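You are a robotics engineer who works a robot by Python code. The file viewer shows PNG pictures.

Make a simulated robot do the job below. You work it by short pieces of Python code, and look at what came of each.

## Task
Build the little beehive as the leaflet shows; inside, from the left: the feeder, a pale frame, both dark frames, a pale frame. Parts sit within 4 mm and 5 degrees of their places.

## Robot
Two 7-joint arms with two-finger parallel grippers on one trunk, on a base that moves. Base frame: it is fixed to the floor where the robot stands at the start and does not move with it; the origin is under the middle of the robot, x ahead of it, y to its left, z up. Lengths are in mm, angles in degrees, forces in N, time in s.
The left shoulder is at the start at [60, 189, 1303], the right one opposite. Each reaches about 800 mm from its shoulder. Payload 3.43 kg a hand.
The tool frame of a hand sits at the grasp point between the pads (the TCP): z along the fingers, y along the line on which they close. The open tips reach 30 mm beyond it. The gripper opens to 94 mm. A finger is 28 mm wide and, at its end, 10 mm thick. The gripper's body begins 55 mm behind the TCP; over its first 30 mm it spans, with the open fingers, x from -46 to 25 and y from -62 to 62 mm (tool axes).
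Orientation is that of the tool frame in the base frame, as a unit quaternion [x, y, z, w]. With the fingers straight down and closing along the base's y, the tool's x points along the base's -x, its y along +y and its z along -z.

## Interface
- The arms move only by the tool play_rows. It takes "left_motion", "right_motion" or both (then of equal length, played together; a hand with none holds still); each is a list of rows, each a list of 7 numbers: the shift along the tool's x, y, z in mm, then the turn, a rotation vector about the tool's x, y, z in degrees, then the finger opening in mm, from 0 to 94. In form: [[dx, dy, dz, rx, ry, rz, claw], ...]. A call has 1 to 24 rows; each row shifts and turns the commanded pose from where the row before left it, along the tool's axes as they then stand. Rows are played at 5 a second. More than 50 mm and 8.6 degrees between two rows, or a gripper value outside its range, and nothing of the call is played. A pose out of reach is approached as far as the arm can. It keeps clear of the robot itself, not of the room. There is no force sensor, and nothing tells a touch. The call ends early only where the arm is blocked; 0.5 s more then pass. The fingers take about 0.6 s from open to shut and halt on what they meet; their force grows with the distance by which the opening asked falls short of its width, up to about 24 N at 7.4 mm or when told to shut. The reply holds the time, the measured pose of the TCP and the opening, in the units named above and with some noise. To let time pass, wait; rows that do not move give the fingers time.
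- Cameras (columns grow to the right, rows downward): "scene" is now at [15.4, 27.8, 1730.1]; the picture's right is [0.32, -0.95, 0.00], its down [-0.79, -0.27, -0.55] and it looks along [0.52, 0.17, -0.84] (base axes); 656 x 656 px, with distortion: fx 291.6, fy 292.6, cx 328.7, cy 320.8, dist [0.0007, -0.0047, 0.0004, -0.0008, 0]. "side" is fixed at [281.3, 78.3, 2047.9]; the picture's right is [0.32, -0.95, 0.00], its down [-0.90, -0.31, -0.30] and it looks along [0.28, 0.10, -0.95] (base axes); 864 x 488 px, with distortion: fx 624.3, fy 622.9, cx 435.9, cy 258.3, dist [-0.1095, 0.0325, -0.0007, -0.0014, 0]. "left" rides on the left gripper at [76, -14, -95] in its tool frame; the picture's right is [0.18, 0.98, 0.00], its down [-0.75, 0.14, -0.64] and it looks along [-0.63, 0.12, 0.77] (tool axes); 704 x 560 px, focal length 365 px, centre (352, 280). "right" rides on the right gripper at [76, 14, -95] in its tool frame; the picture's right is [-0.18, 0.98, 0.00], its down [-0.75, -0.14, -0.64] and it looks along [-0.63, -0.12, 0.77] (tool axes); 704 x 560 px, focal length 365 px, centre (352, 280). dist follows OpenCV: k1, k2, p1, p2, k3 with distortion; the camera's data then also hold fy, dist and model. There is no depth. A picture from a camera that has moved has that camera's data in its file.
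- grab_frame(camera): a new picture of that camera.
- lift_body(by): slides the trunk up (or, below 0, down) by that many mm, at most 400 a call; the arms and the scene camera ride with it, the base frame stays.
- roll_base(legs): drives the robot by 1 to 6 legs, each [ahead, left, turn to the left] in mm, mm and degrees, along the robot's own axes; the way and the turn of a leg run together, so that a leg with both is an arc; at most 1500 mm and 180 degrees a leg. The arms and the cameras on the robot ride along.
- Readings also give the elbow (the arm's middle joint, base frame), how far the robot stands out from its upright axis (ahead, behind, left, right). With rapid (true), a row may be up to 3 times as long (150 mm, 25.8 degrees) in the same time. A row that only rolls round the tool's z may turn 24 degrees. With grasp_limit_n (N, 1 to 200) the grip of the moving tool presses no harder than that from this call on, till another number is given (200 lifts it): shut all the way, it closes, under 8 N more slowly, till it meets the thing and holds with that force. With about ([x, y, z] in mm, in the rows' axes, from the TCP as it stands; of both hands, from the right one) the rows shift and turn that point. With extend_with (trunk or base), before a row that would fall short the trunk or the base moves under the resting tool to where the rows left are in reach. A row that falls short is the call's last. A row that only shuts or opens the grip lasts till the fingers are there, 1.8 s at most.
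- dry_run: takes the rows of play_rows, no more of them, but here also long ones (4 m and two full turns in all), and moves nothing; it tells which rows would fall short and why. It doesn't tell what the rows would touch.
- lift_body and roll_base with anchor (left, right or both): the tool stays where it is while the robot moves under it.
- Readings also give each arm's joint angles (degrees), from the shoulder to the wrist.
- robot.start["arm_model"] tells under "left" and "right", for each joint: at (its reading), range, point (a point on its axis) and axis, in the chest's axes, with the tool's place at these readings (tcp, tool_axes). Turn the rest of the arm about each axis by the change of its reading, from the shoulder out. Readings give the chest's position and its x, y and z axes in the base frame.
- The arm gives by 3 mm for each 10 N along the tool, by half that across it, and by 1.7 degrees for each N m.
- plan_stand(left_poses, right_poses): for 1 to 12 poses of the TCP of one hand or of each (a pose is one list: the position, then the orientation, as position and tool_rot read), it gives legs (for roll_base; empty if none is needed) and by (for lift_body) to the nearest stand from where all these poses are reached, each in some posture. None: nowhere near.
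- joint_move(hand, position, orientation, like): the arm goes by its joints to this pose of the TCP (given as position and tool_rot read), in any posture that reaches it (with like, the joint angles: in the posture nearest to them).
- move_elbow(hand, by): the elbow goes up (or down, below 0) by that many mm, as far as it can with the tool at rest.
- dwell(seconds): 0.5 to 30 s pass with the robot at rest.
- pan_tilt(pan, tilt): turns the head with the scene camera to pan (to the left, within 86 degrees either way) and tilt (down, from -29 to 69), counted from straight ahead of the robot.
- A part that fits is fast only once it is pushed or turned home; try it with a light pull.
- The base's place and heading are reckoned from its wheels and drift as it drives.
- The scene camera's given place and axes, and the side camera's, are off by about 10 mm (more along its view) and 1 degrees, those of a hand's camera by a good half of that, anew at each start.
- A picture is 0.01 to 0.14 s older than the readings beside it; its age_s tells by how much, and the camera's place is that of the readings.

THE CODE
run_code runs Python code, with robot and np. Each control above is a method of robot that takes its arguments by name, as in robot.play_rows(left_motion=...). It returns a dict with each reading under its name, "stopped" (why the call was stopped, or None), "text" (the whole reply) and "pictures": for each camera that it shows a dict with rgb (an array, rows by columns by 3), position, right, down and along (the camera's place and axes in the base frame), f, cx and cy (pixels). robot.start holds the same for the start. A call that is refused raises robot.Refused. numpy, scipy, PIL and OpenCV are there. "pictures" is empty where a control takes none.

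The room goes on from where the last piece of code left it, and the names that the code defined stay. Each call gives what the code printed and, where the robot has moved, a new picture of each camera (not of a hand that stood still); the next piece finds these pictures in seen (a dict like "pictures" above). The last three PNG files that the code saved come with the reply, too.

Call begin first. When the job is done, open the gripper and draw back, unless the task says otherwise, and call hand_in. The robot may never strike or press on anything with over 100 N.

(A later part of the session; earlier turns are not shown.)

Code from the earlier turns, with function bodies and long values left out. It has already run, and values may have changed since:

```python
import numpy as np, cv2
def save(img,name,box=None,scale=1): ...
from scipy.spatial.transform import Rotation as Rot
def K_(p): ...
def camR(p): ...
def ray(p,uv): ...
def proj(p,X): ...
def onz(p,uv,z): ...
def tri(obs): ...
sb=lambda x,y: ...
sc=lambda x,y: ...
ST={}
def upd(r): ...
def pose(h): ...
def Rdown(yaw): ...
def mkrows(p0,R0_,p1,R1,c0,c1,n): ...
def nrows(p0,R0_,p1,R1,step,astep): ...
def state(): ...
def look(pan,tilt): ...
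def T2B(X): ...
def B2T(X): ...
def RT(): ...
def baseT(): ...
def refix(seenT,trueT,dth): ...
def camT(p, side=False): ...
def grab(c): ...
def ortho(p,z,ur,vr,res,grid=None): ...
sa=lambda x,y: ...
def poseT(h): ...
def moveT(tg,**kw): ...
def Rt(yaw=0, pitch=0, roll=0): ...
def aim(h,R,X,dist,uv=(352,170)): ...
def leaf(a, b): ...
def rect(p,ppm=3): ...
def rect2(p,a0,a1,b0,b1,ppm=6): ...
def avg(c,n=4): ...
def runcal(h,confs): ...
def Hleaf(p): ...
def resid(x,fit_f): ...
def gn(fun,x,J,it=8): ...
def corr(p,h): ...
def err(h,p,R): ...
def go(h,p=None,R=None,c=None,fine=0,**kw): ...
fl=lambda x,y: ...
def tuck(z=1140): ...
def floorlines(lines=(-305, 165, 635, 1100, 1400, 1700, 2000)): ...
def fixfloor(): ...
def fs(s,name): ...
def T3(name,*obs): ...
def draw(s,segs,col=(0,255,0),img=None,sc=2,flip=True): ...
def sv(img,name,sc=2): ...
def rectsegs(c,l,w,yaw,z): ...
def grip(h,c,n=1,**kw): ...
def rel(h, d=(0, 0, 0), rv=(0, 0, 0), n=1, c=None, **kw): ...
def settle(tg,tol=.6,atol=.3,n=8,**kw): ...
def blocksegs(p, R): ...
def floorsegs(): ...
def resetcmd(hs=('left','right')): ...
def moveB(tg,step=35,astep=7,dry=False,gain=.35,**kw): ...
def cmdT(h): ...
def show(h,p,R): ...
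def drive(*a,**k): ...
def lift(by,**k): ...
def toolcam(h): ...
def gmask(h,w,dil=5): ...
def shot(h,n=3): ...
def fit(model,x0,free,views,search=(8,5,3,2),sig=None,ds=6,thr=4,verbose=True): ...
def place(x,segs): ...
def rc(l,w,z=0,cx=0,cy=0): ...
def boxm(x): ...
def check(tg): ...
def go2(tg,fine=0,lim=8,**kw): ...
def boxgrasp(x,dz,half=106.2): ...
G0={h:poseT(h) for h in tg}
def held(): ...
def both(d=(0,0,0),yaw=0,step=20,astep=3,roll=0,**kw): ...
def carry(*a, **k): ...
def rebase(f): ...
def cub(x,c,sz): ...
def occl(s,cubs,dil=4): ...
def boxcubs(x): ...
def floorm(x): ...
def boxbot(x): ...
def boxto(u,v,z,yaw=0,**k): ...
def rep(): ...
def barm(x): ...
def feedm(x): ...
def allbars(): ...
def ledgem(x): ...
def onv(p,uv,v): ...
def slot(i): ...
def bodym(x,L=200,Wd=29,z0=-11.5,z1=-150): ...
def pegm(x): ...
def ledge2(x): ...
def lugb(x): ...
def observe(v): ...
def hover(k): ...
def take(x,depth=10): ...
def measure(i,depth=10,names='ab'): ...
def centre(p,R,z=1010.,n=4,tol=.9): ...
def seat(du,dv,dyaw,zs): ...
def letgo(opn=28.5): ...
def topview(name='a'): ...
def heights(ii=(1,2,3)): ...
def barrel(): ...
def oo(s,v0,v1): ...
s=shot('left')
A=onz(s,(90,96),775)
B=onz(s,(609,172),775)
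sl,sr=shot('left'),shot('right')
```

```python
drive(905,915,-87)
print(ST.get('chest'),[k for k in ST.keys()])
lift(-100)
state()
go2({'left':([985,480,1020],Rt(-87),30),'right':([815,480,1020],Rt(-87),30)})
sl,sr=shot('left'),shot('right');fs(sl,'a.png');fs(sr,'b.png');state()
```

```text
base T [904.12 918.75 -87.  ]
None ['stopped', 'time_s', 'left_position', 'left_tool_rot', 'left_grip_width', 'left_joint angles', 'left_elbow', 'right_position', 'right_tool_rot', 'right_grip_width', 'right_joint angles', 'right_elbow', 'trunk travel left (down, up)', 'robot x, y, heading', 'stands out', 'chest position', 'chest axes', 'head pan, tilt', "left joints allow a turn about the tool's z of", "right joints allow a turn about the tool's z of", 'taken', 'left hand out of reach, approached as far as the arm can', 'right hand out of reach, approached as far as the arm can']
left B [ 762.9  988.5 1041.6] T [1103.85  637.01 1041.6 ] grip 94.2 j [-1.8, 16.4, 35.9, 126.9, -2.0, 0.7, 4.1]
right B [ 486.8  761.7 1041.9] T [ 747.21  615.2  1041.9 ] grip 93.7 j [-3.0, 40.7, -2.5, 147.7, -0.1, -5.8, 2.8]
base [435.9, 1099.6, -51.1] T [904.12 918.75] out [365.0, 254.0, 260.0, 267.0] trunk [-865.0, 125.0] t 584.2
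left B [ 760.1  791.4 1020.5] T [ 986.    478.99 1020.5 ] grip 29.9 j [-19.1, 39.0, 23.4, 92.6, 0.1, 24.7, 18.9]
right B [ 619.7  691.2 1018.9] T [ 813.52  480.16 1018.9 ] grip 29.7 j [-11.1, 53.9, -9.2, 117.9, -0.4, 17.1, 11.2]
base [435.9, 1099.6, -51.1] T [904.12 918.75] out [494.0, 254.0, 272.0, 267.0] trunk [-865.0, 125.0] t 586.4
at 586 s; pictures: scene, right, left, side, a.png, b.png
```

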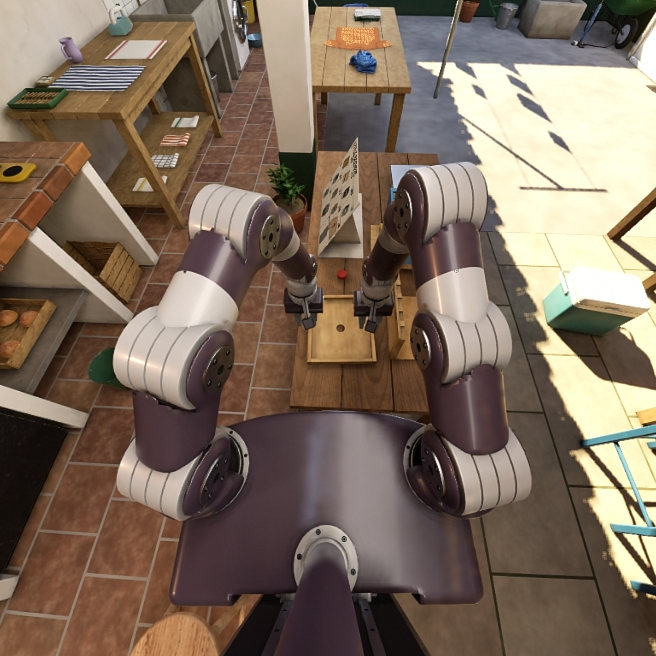

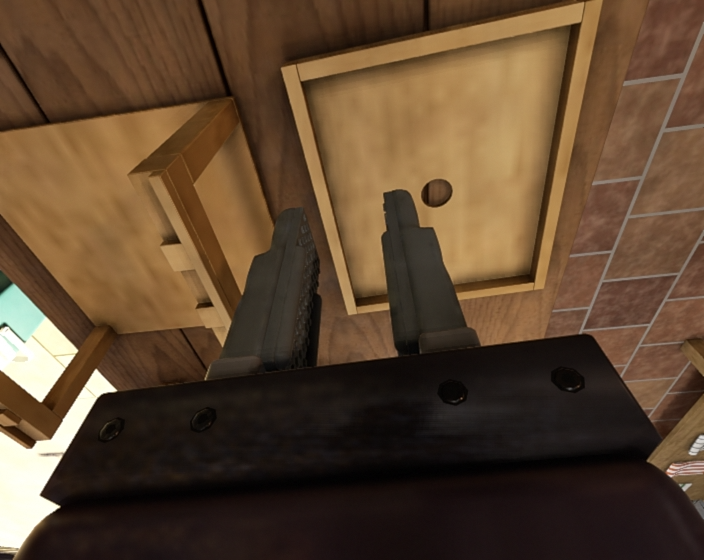

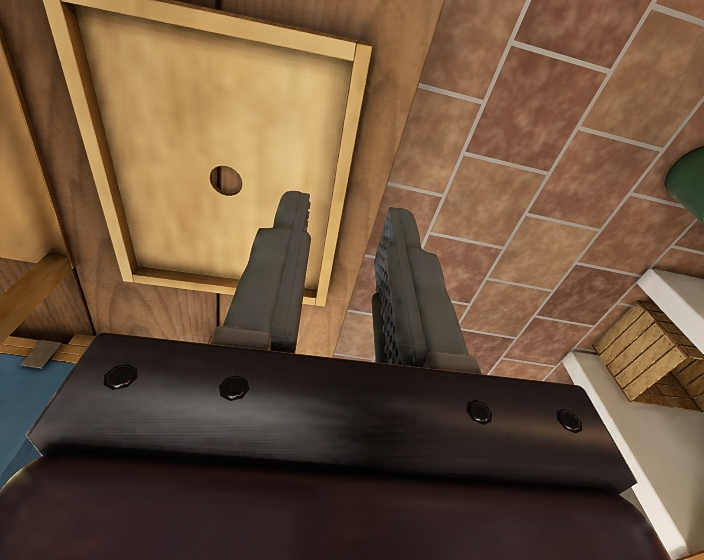

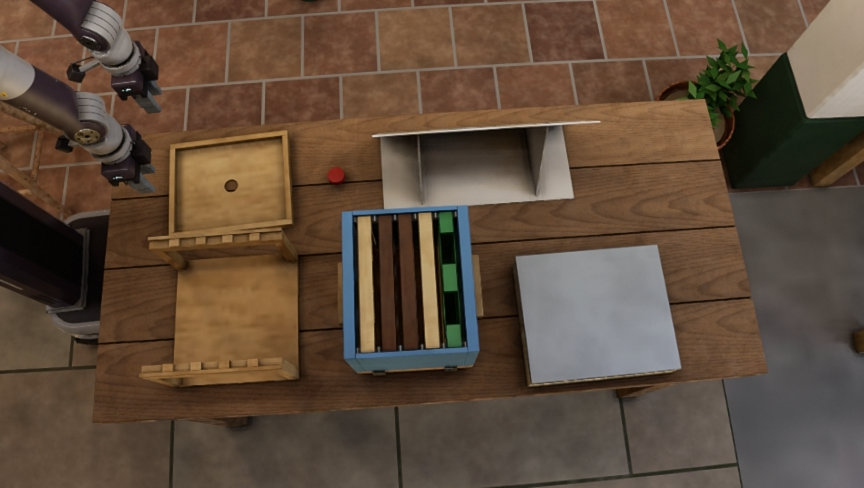

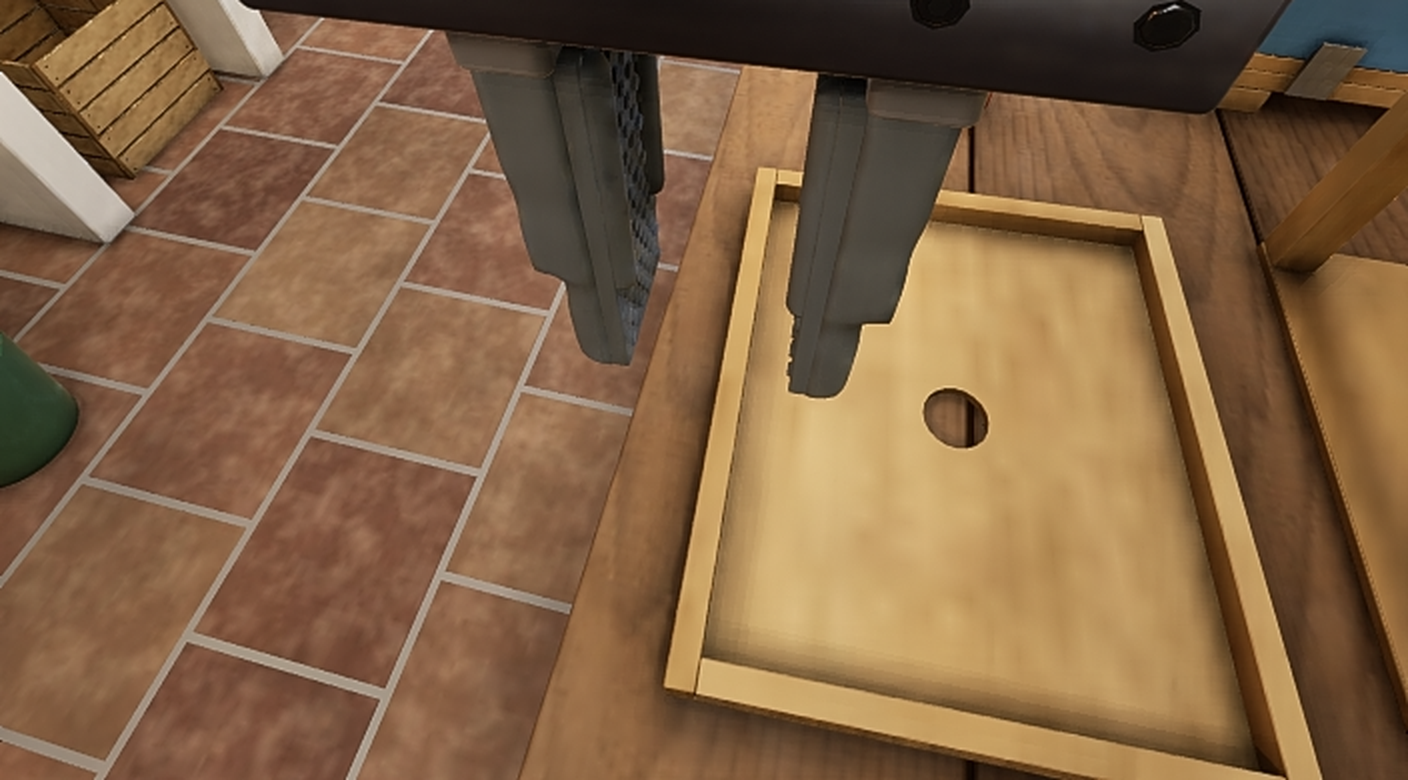

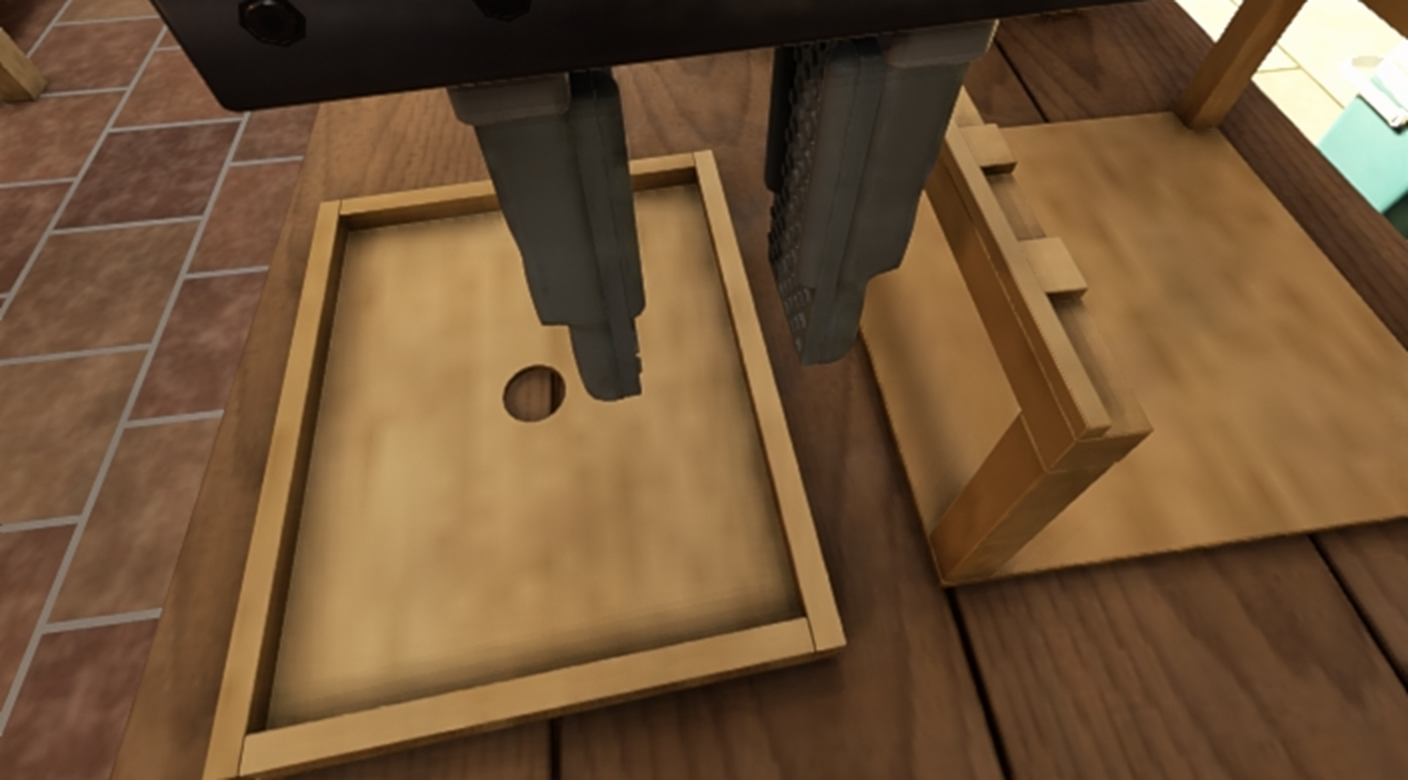

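```python
c1=T3('far-left',(sl,(758,168)),(sr,(320,202)))
c2=T3('far-right',(sl,(1161,217)),(sr,(711,150)))
c3=T3('near-left',(sl,(664,687)),(sr,(202,779)))
hh=T3('hole',(sl,(956,418)),(sr,(534,393)))
T3('inner bottom far right',(sl,(1134,245)),(sr,(697,182)))
print('near-right',onz(sr,fl(846,645),798))
print('rack rail',onz(sr,fl(1080,430),943),onz(sr,fl(945,135),943),'rack foot',onz(sr,fl(945,583),778),onz(sr,fl(860,330),778))
xc=np.r_[(c2+c3)/2,93,0,0,272,232,248,208]
xc=fit(boxm,xc,[0,1,2,3,6,7,8,9],[sl,sr],ds=3,search=(6,4,3,2))
sv(draw(sl,boxm(xc)),'a.png');sv(draw(sr,boxm(xc)),'b.png')
```

```text
far-left [1009.04  254.59  799.8 ] [0.3, 0.3]
far-right [778.98 241.79 800.13] [0.6, 0.6]
near-left [994.74 524.02 800.17] [0.6, 0.6]
hole [886.79 383.79 784.72] [0.3, 0.3]
inner bottom far right [789.42 254.57 786.76] [0.8, 0.8]
near-right [764.12 512.44 798.  ]
rack rail [721.79 495.71 943.  ] [718.99 389.37 943.  ] rack foot [712.78 492.42 778.  ] [715.46 366.43 778.  ]
fit [886.9  382.87 799.57  93.03   0.     0.   271.54 231.23 247.99 207.59] n 1066 inl 1066 med 0.24
at 586 s; pictures: a.png, b.png
```

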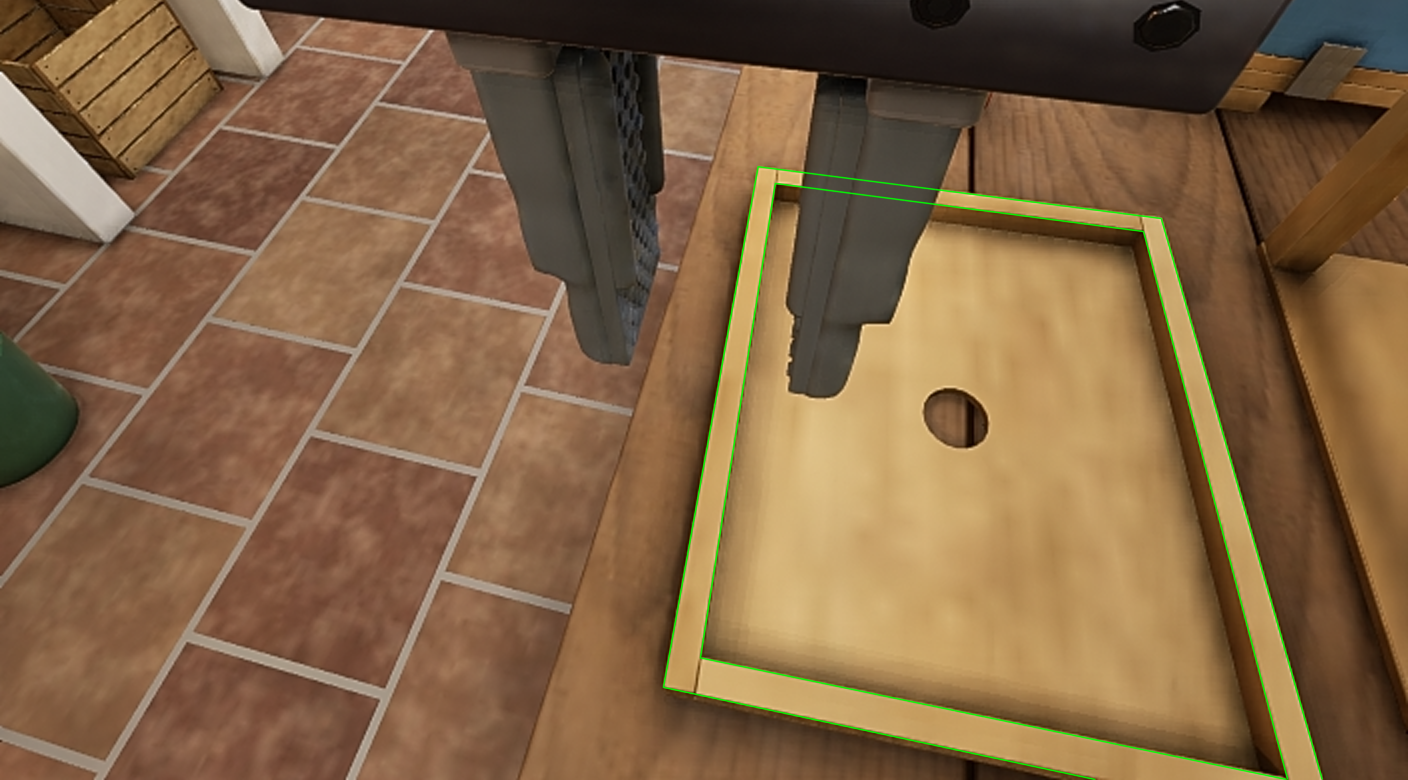

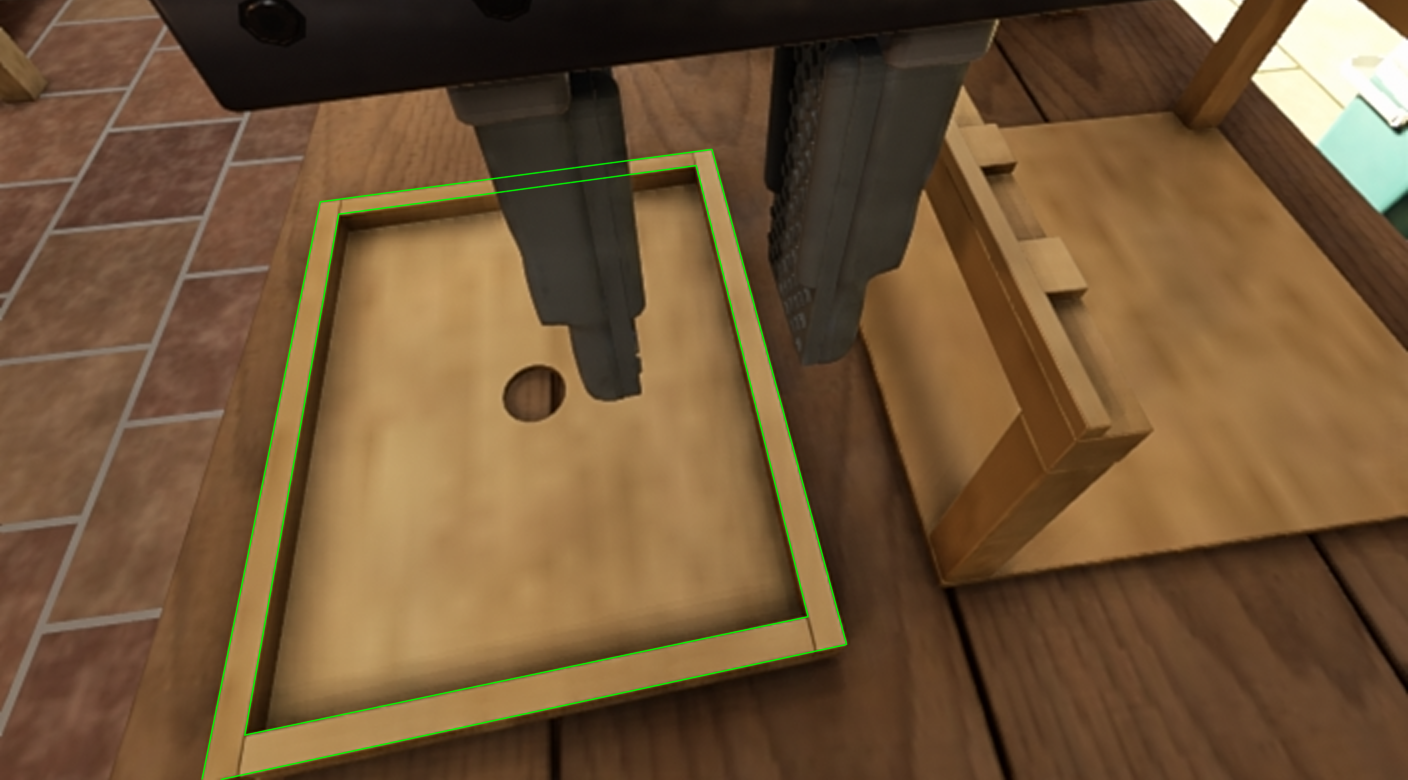

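```python
CB=xc.copy();CB[3]-=180
def rimgrasp(x,dz,half=109.7):
    R=Rot.from_euler('z',x[3],degrees=True)
    return {'left':(x[:3]+R.apply([0,half,dz]),Rt(x[3]),None),'right':(x[:3]+R.apply([0,-half,dz]),Rt(x[3]),None)}
lift(-90)
G=rimgrasp(CB,60)
go2({'left':(G['left'][0],G['left'][1],38),'right':([835,470,960],Rt(-87),38)},fine=1)
sl=shot('left');x2=fit(boxm,CB,[0,1,2,3],[sl],ds=2,search=(5,3,2))
sv(draw(sl,boxm(x2)),'a.png');state()
print(check({'left':(rimgrasp(CB,18)['left'][0]+[35,0,0],Rt(CB[3]),None)}))
```

```text
fit [886.06 381.19 799.15 -86.91   0.     0.   271.54 231.23 247.99 207.59] n 199 inl 199 med 0.02
left B [822.1 724.7 859.5] T [997.11 388.61 859.5 ] grip 37.9 j [-15.0, 64.0, 14.9, 65.8, 0.1, 35.3, 15.2]
right B [643.4 695.  960.3] T [834.94 469.34 960.3 ] grip 37.8 j [-13.8, 51.1, -10.9, 115.7, -0.3, 23.9, 14.3]
base [435.9, 1099.6, -51.1] T [904.12 918.75] out [586.0, 254.0, 269.0, 268.0] trunk [-772.0, 218.0] t 590.5
(True, 'every row is in reach')
at 591 s; pictures: scene, right, left, side, a.png
```

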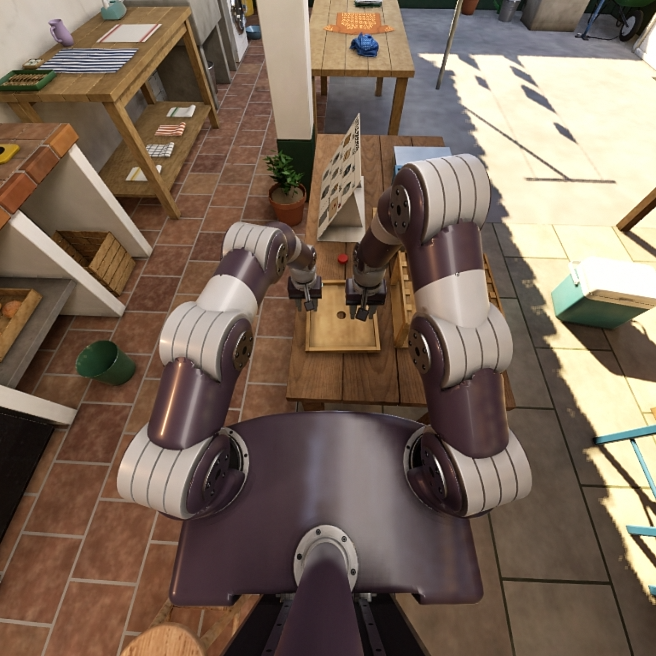

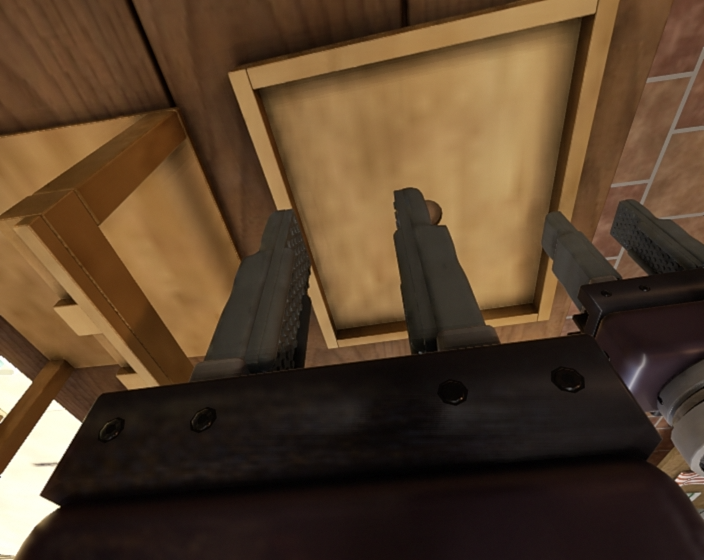

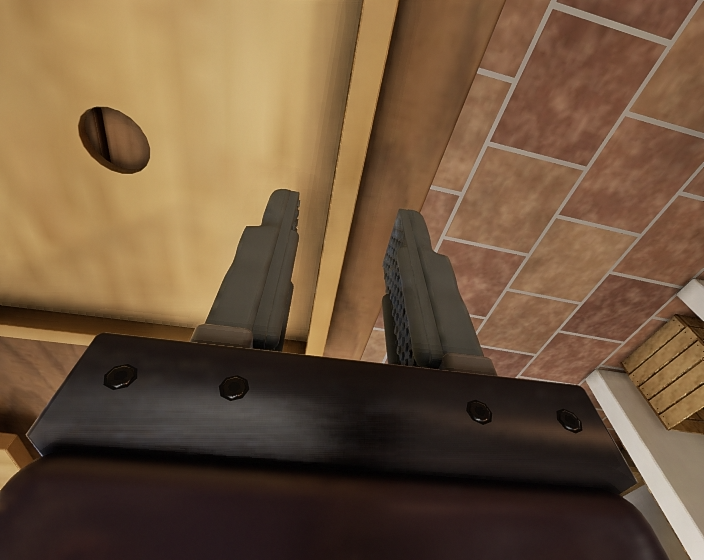

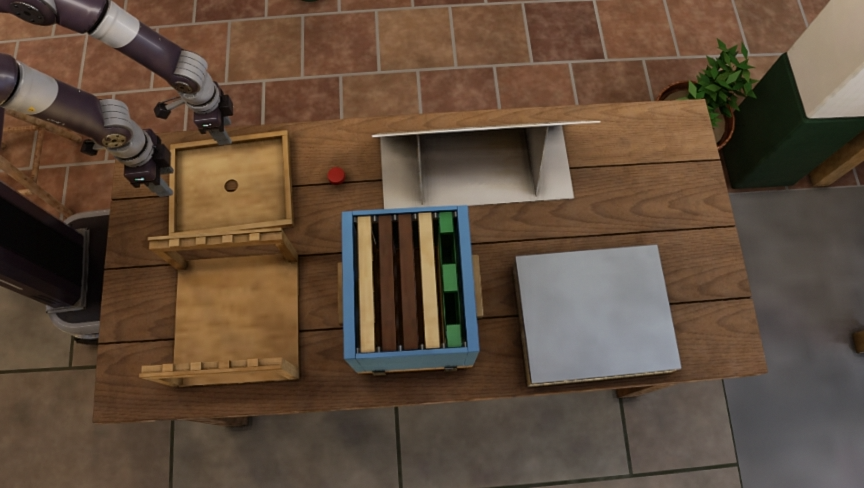

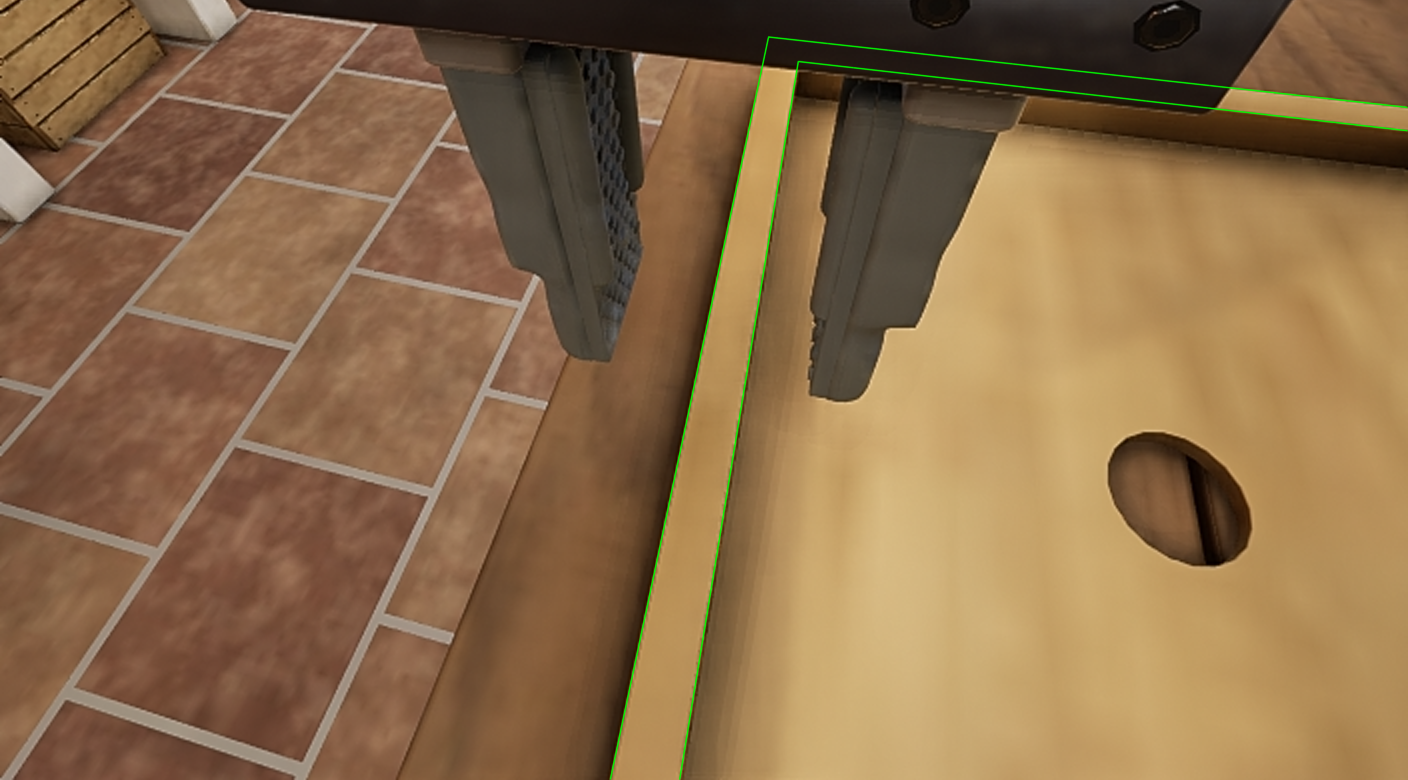

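```python
CB[:4]=[886.3,382.0,799.3,-86.93]
G=rimgrasp(CB,20.5)
go('left',G['left'][0],G['left'][1],step=8,fine=1);show('left',*G['left'][:2])
grip('left',0,3)
assert 8<ST['left_grip_width']<15
p,R=cmdT('left');go('left',p+Rot.from_euler('z',CB[3],degrees=True).apply([0,35,0]),R,step=5,gain=0);show('left',*cmdT('left'))
sl,sr=shot('left'),shot('right')
x0=CB.copy();x0[:3]+=Rot.from_euler('z',CB[3],degrees=True).apply([0,35,0])
xr=fit(boxm,x0,[0,1,2,3],[sr],ds=2,search=(6,3,2));xl=fit(boxm,x0,[0,1,2,3],[sl],ds=2,search=(6,3,2))
sv(draw(sr,boxm(xr)),'a.png');state()
```

```text
left off [ 0.19  0.77 -0.4 ] deg [ 0.05 -0.1   0.1 ] grip 37.9
grip [11.6]
left off [ 0.38 -0.32 -0.06] deg [0.08 0.09 0.07] grip 11.6
fit [921.3  383.22 800.1  -86.77   0.     0.   271.54 231.23 247.99 207.59] n 736 inl 721 med 0.01
fit [920.67 383.93 801.8  -87.02   0.     0.   271.54 231.23 247.99 207.59] n 68 inl 63 med 0.19
left B [849.1 745.6 819.6] T [1031.24  389.7   819.6 ] grip 11.6 j [-11.0, 68.9, 16.0, 63.1, 0.2, 32.1, 11.0]
right B [644.8 695.7 959.6] T [836.49 469.09 959.6 ] grip 37.8 j [-13.9, 51.1, -11.0, 115.7, -0.2, 24.0, 14.4]
base [435.9, 1099.6, -51.1] T [904.12 918.75] out [584.0, 254.0, 266.0, 268.0] trunk [-772.0, 218.0] t 595.4
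at 595 s; pictures: scene, left, side, a.png
```

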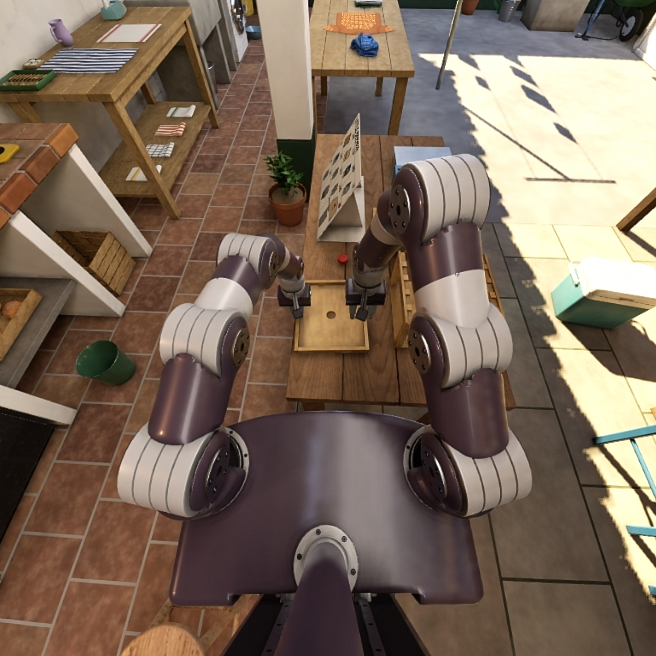

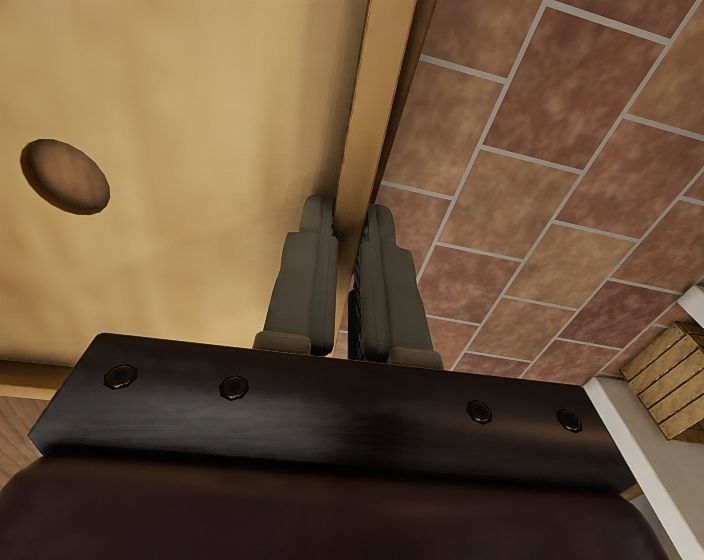

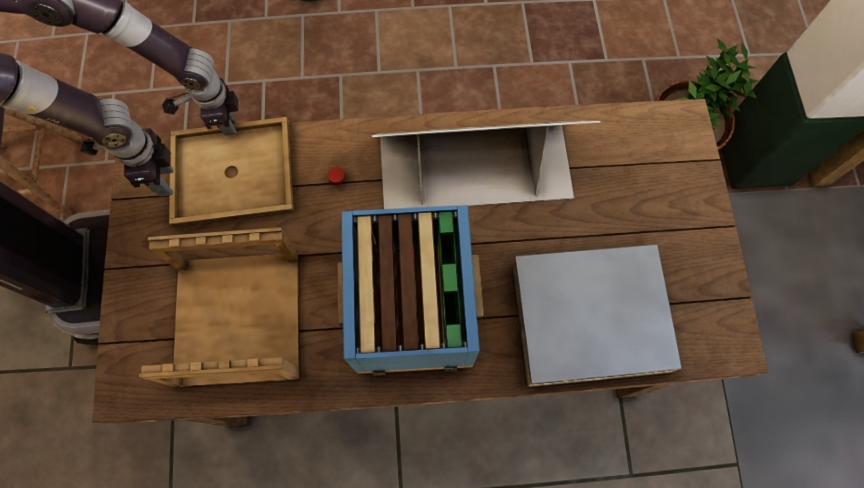

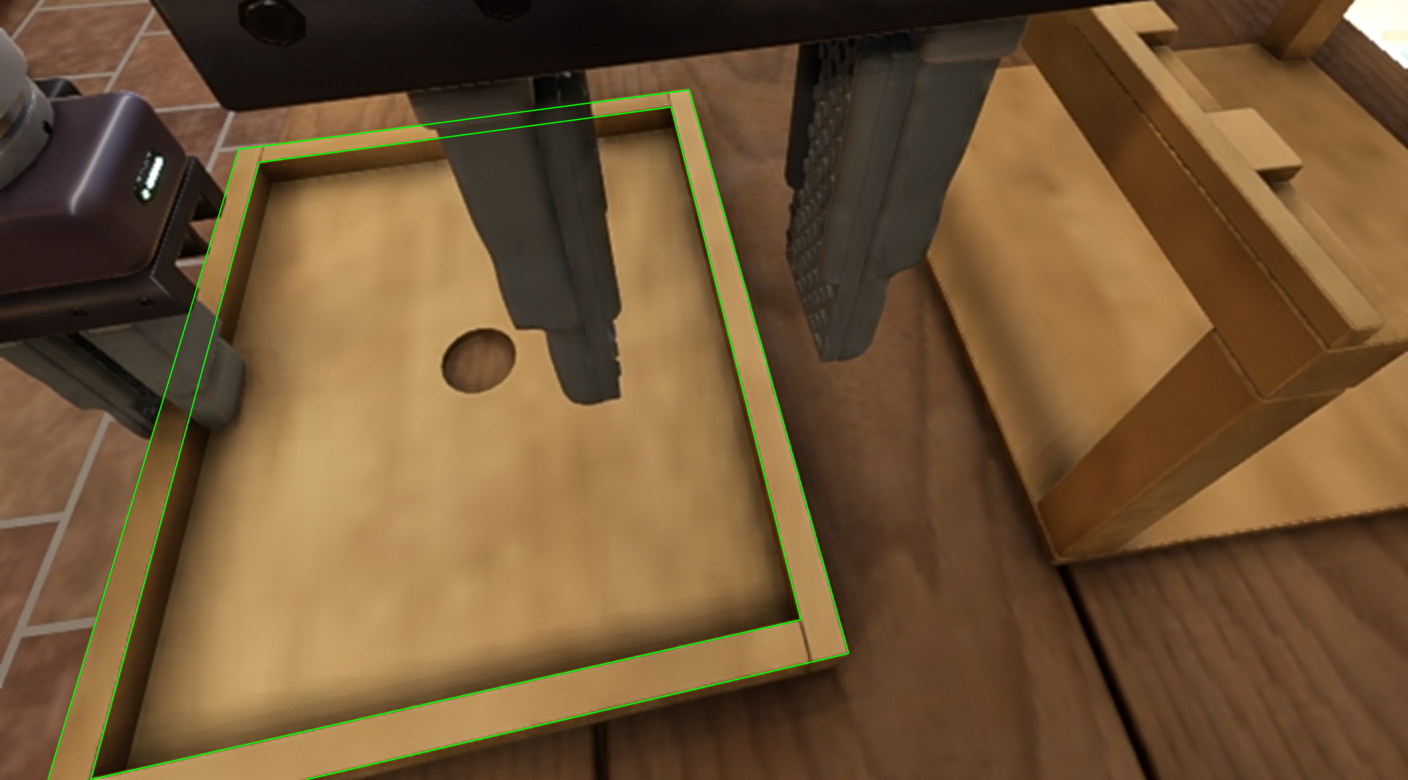

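```python
CB[:4]=[921.1,383.5,799.8,-86.9]
G=rimgrasp(CB,150);go('right',G['right'][0],G['right'][1],c=38)
G=rimgrasp(CB,58);go('right',G['right'][0],G['right'][1],c=38,fine=1,step=15)
sr=shot('right');xr=fit(boxm,CB,[0,1,2,3],[sr],ds=2,search=(5,3,2));sv(draw(sr,boxm(xr)),'a.png');state();print(ST['right_elbow'],ST['chest position'])
```

```text
fit [922.52 386.26 801.18 -86.83   0.     0.   271.54 231.23 247.99 207.59] n 195 inl 195 med 0.02
left B [849.2 745.4 819.6] T [1031.2   389.48  819.6 ] grip 11.6 j [-11.1, 68.8, 16.1, 63.2, 0.0, 31.9, 11.3]
right B [679.3 606.8 857.4] T [812.3  376.84 857.4 ] grip 37.8 j [-8.0, 74.8, -10.4, 84.9, -0.1, 30.6, 7.8]
base [435.9, 1099.6, -51.1] T [904.12 918.75] out [584.0, 254.0, 266.0, 267.0] trunk [-772.0, 218.0] t 598.7
[554.2, 726.2, 1279.7] [439.8, 1100.0, 1199.9]
at 599 s; pictures: scene, right, side, a.png
```

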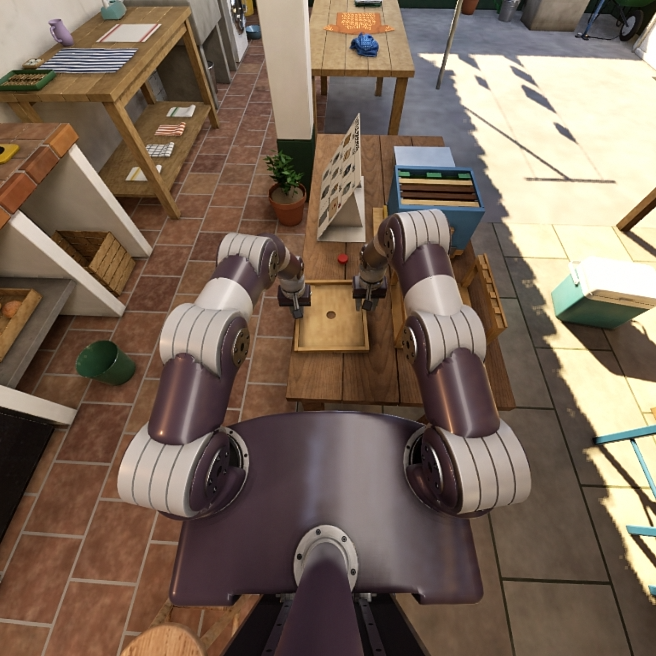

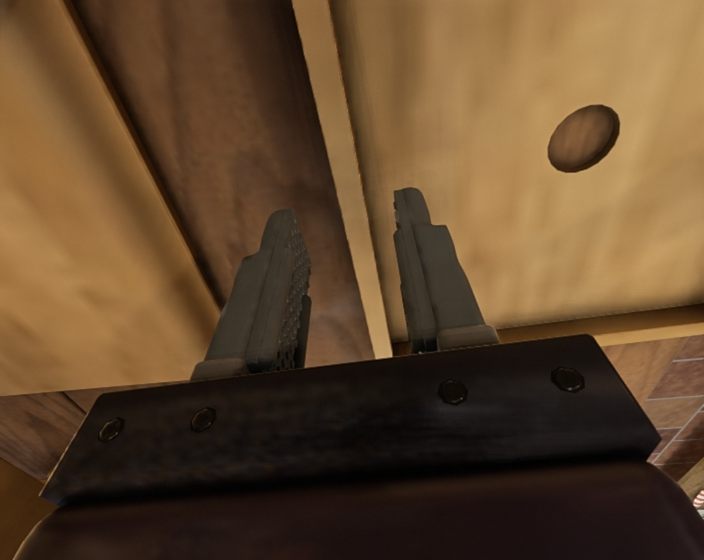

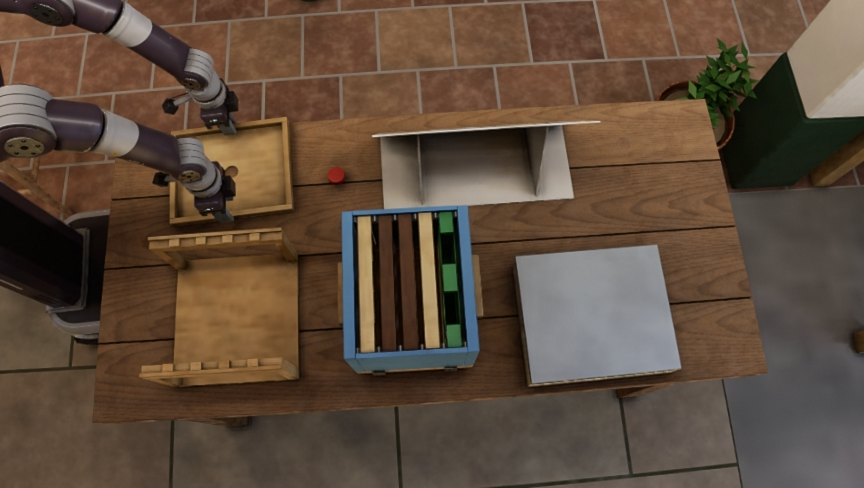

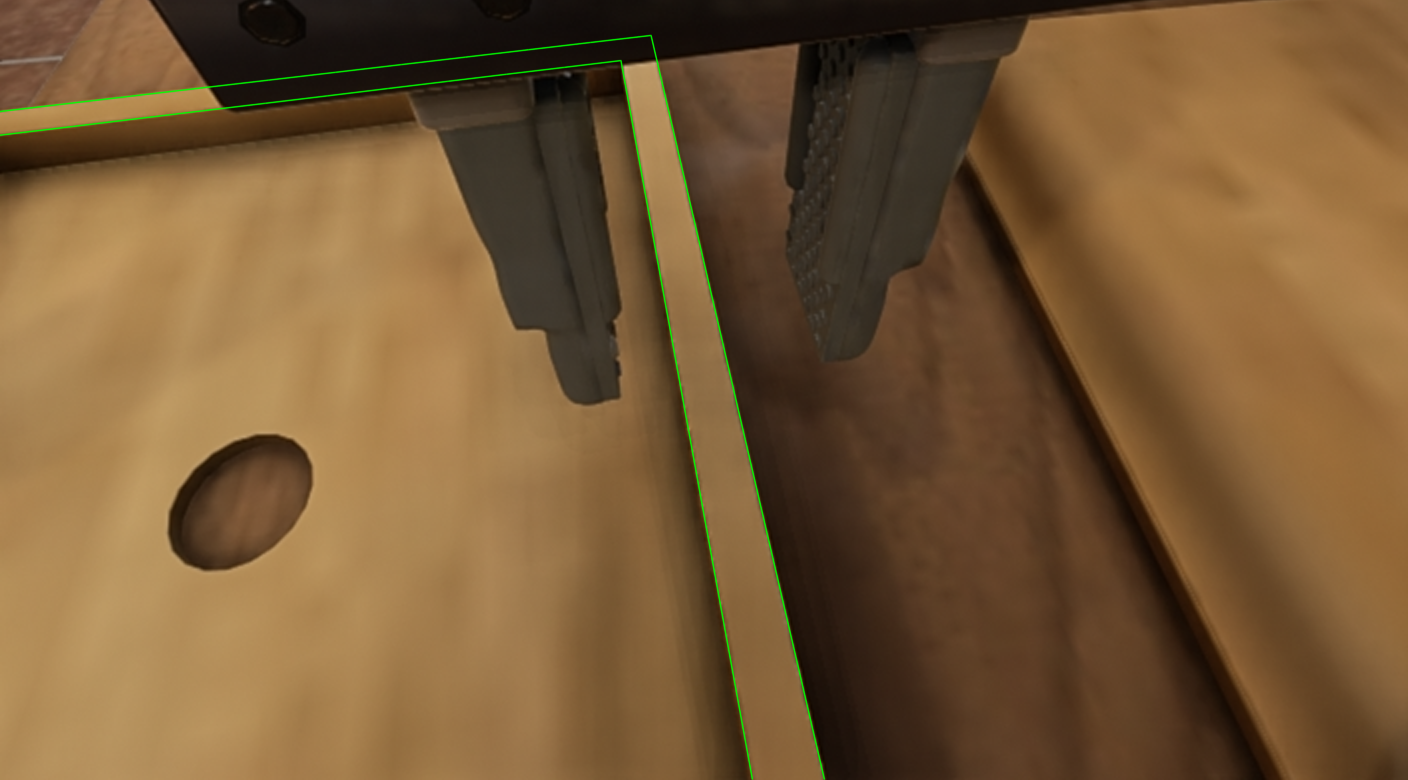

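```python
CB[:4]=[921.8,384,800,-86.9]
G=rimgrasp(CB,20.5)
go('right',G['right'][0],G['right'][1],step=8,fine=1);show('right',*G['right'][:2])
grip('right',0,3)
assert 8<ST['right_grip_width']<15
def setheld(x):
    global G0,XO
    G0={h:poseT(h) for h in('left','right')};XO=np.array(x,float)
def held():
    H={h:poseT(h)[0] for h in G0};d=H['left']-H['right'];d0=G0['left'][0]-G0['right'][0]
    yaw=np.degrees(np.arctan2(d[1],d[0])-np.arctan2(d0[1],d0[0]));yaw=(yaw+180)%360-180
    c=(H['left']+H['right'])/2+Rot.from_euler('z',yaw,degrees=True).apply(XO[:3]-(G0['left'][0]+G0['right'][0])/2)
    return np.r_[c,(XO[3]+yaw+180)%360-180,0,np.degrees(np.arctan2(d[2],np.hypot(*d[:2]))-np.arctan2(d0[2],np.hypot(*d0[:2])))]
CB[:2]=[921.4,383.7];setheld(CB);print(G0['left'][0],G0['right'][0])
g0={h:shot(h) for h in('left','right')}
both((0,0,15),step=4);print(held());state()
```

```text
right off [0.84 0.05 0.2 ] deg [0.2  0.11 0.07] grip 37.8
grip [11.7]
[1030.32  389.63  819.5 ] [813.54 378.04 820.7 ]
[920.61 383.29 813.3  -87.18   0.    -0.1 ]
left B [848.6 744.  832.6] T [1029.89  388.7   832.6 ] grip 11.6 j [-11.0, 66.5, 16.2, 64.8, 0.6, 32.5, 10.6]
right B [678.6 607.9 834.2] T [812.38 378.14 834.2 ] grip 11.7 j [-8.0, 77.7, -9.3, 82.1, -0.2, 29.4, 8.1]
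base [435.9, 1099.6, -51.1] T [904.12 918.75] out [584.0, 254.0, 265.0, 267.0] trunk [-772.0, 218.0] t 603.0
at 603 s; pictures: scene, right, left, side
```

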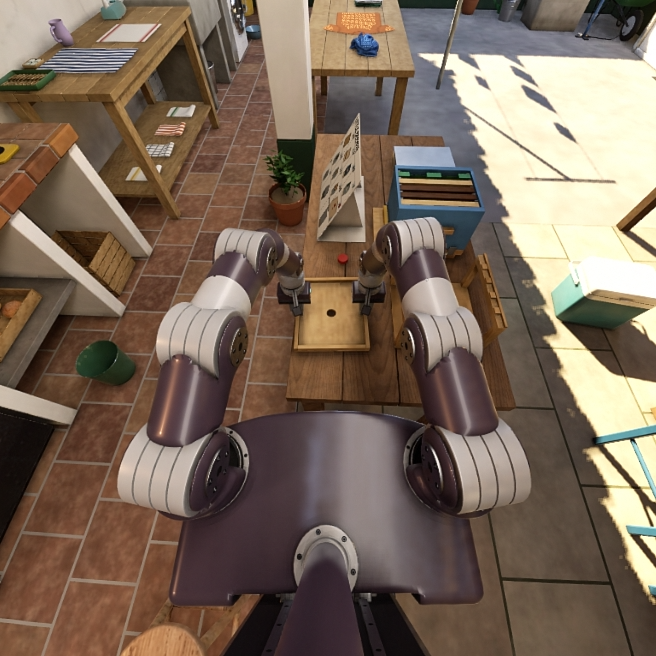

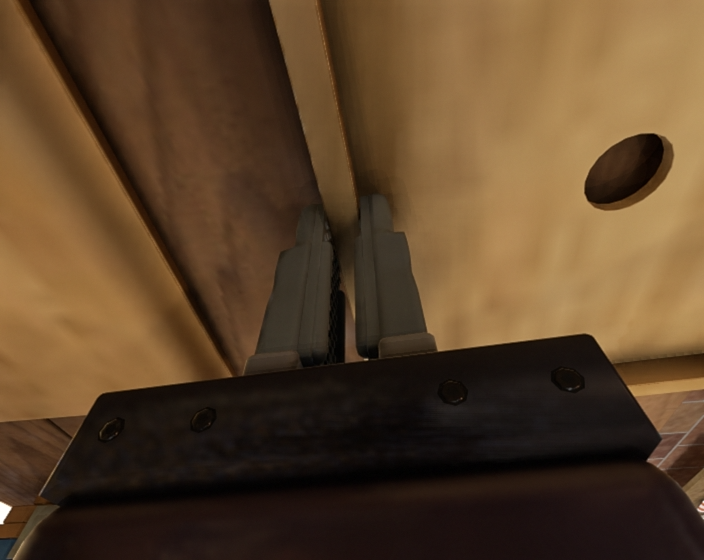

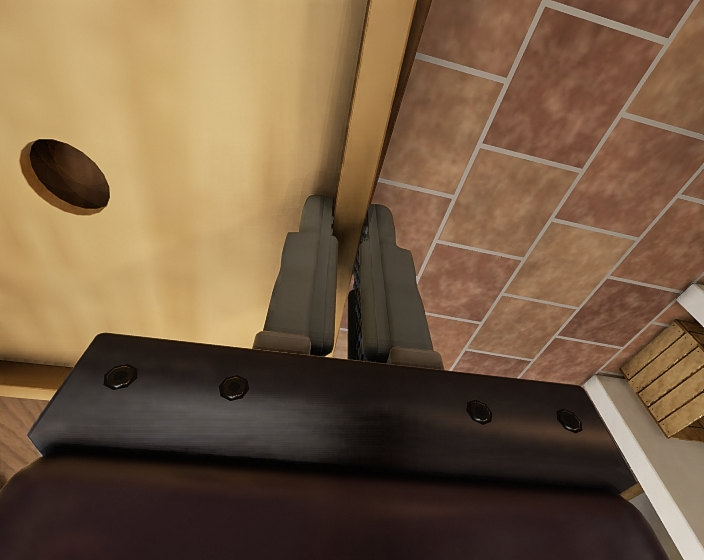

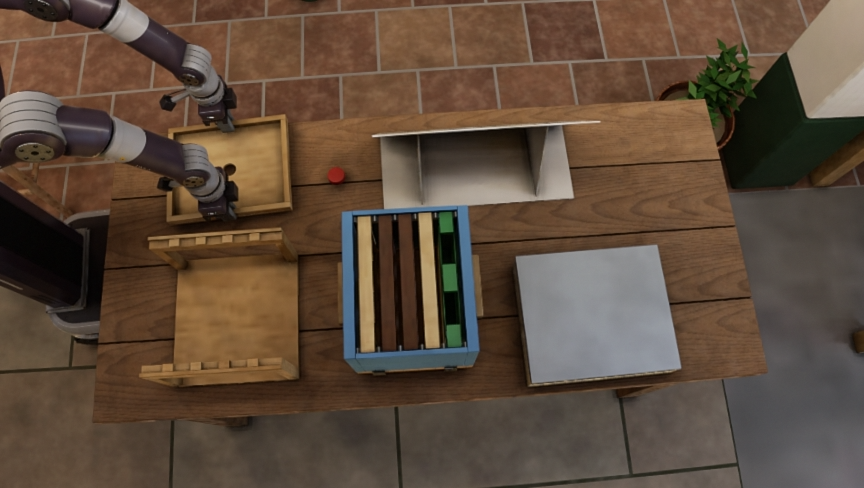

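```python
both((0,0,60),step=15)
both((-25,150,20),step=20)
lift(200)
print(held());state()
```

```text
[ 895.59  533.68 1093.8   -87.76    0.     -0.47]
left B [ 741.1  850.5 1112.4] T [1005.27  538.01 1112.4 ] grip 11.6 j [-18.7, 32.7, 30.6, 102.8, 0.7, 14.0, 18.0]
right B [ 569.2  715.7 1115.4] T [ 786.98  529.62 1115.4 ] grip 11.7 j [-8.8, 46.9, 2.1, 124.0, -1.3, 6.8, 10.1]
base [435.9, 1099.6, -51.1] T [904.12 918.75] out [435.0, 254.0, 272.0, 267.0] trunk [-972.0, 18.0] t 609.3
at 609 s; pictures: scene, right, left, side
```

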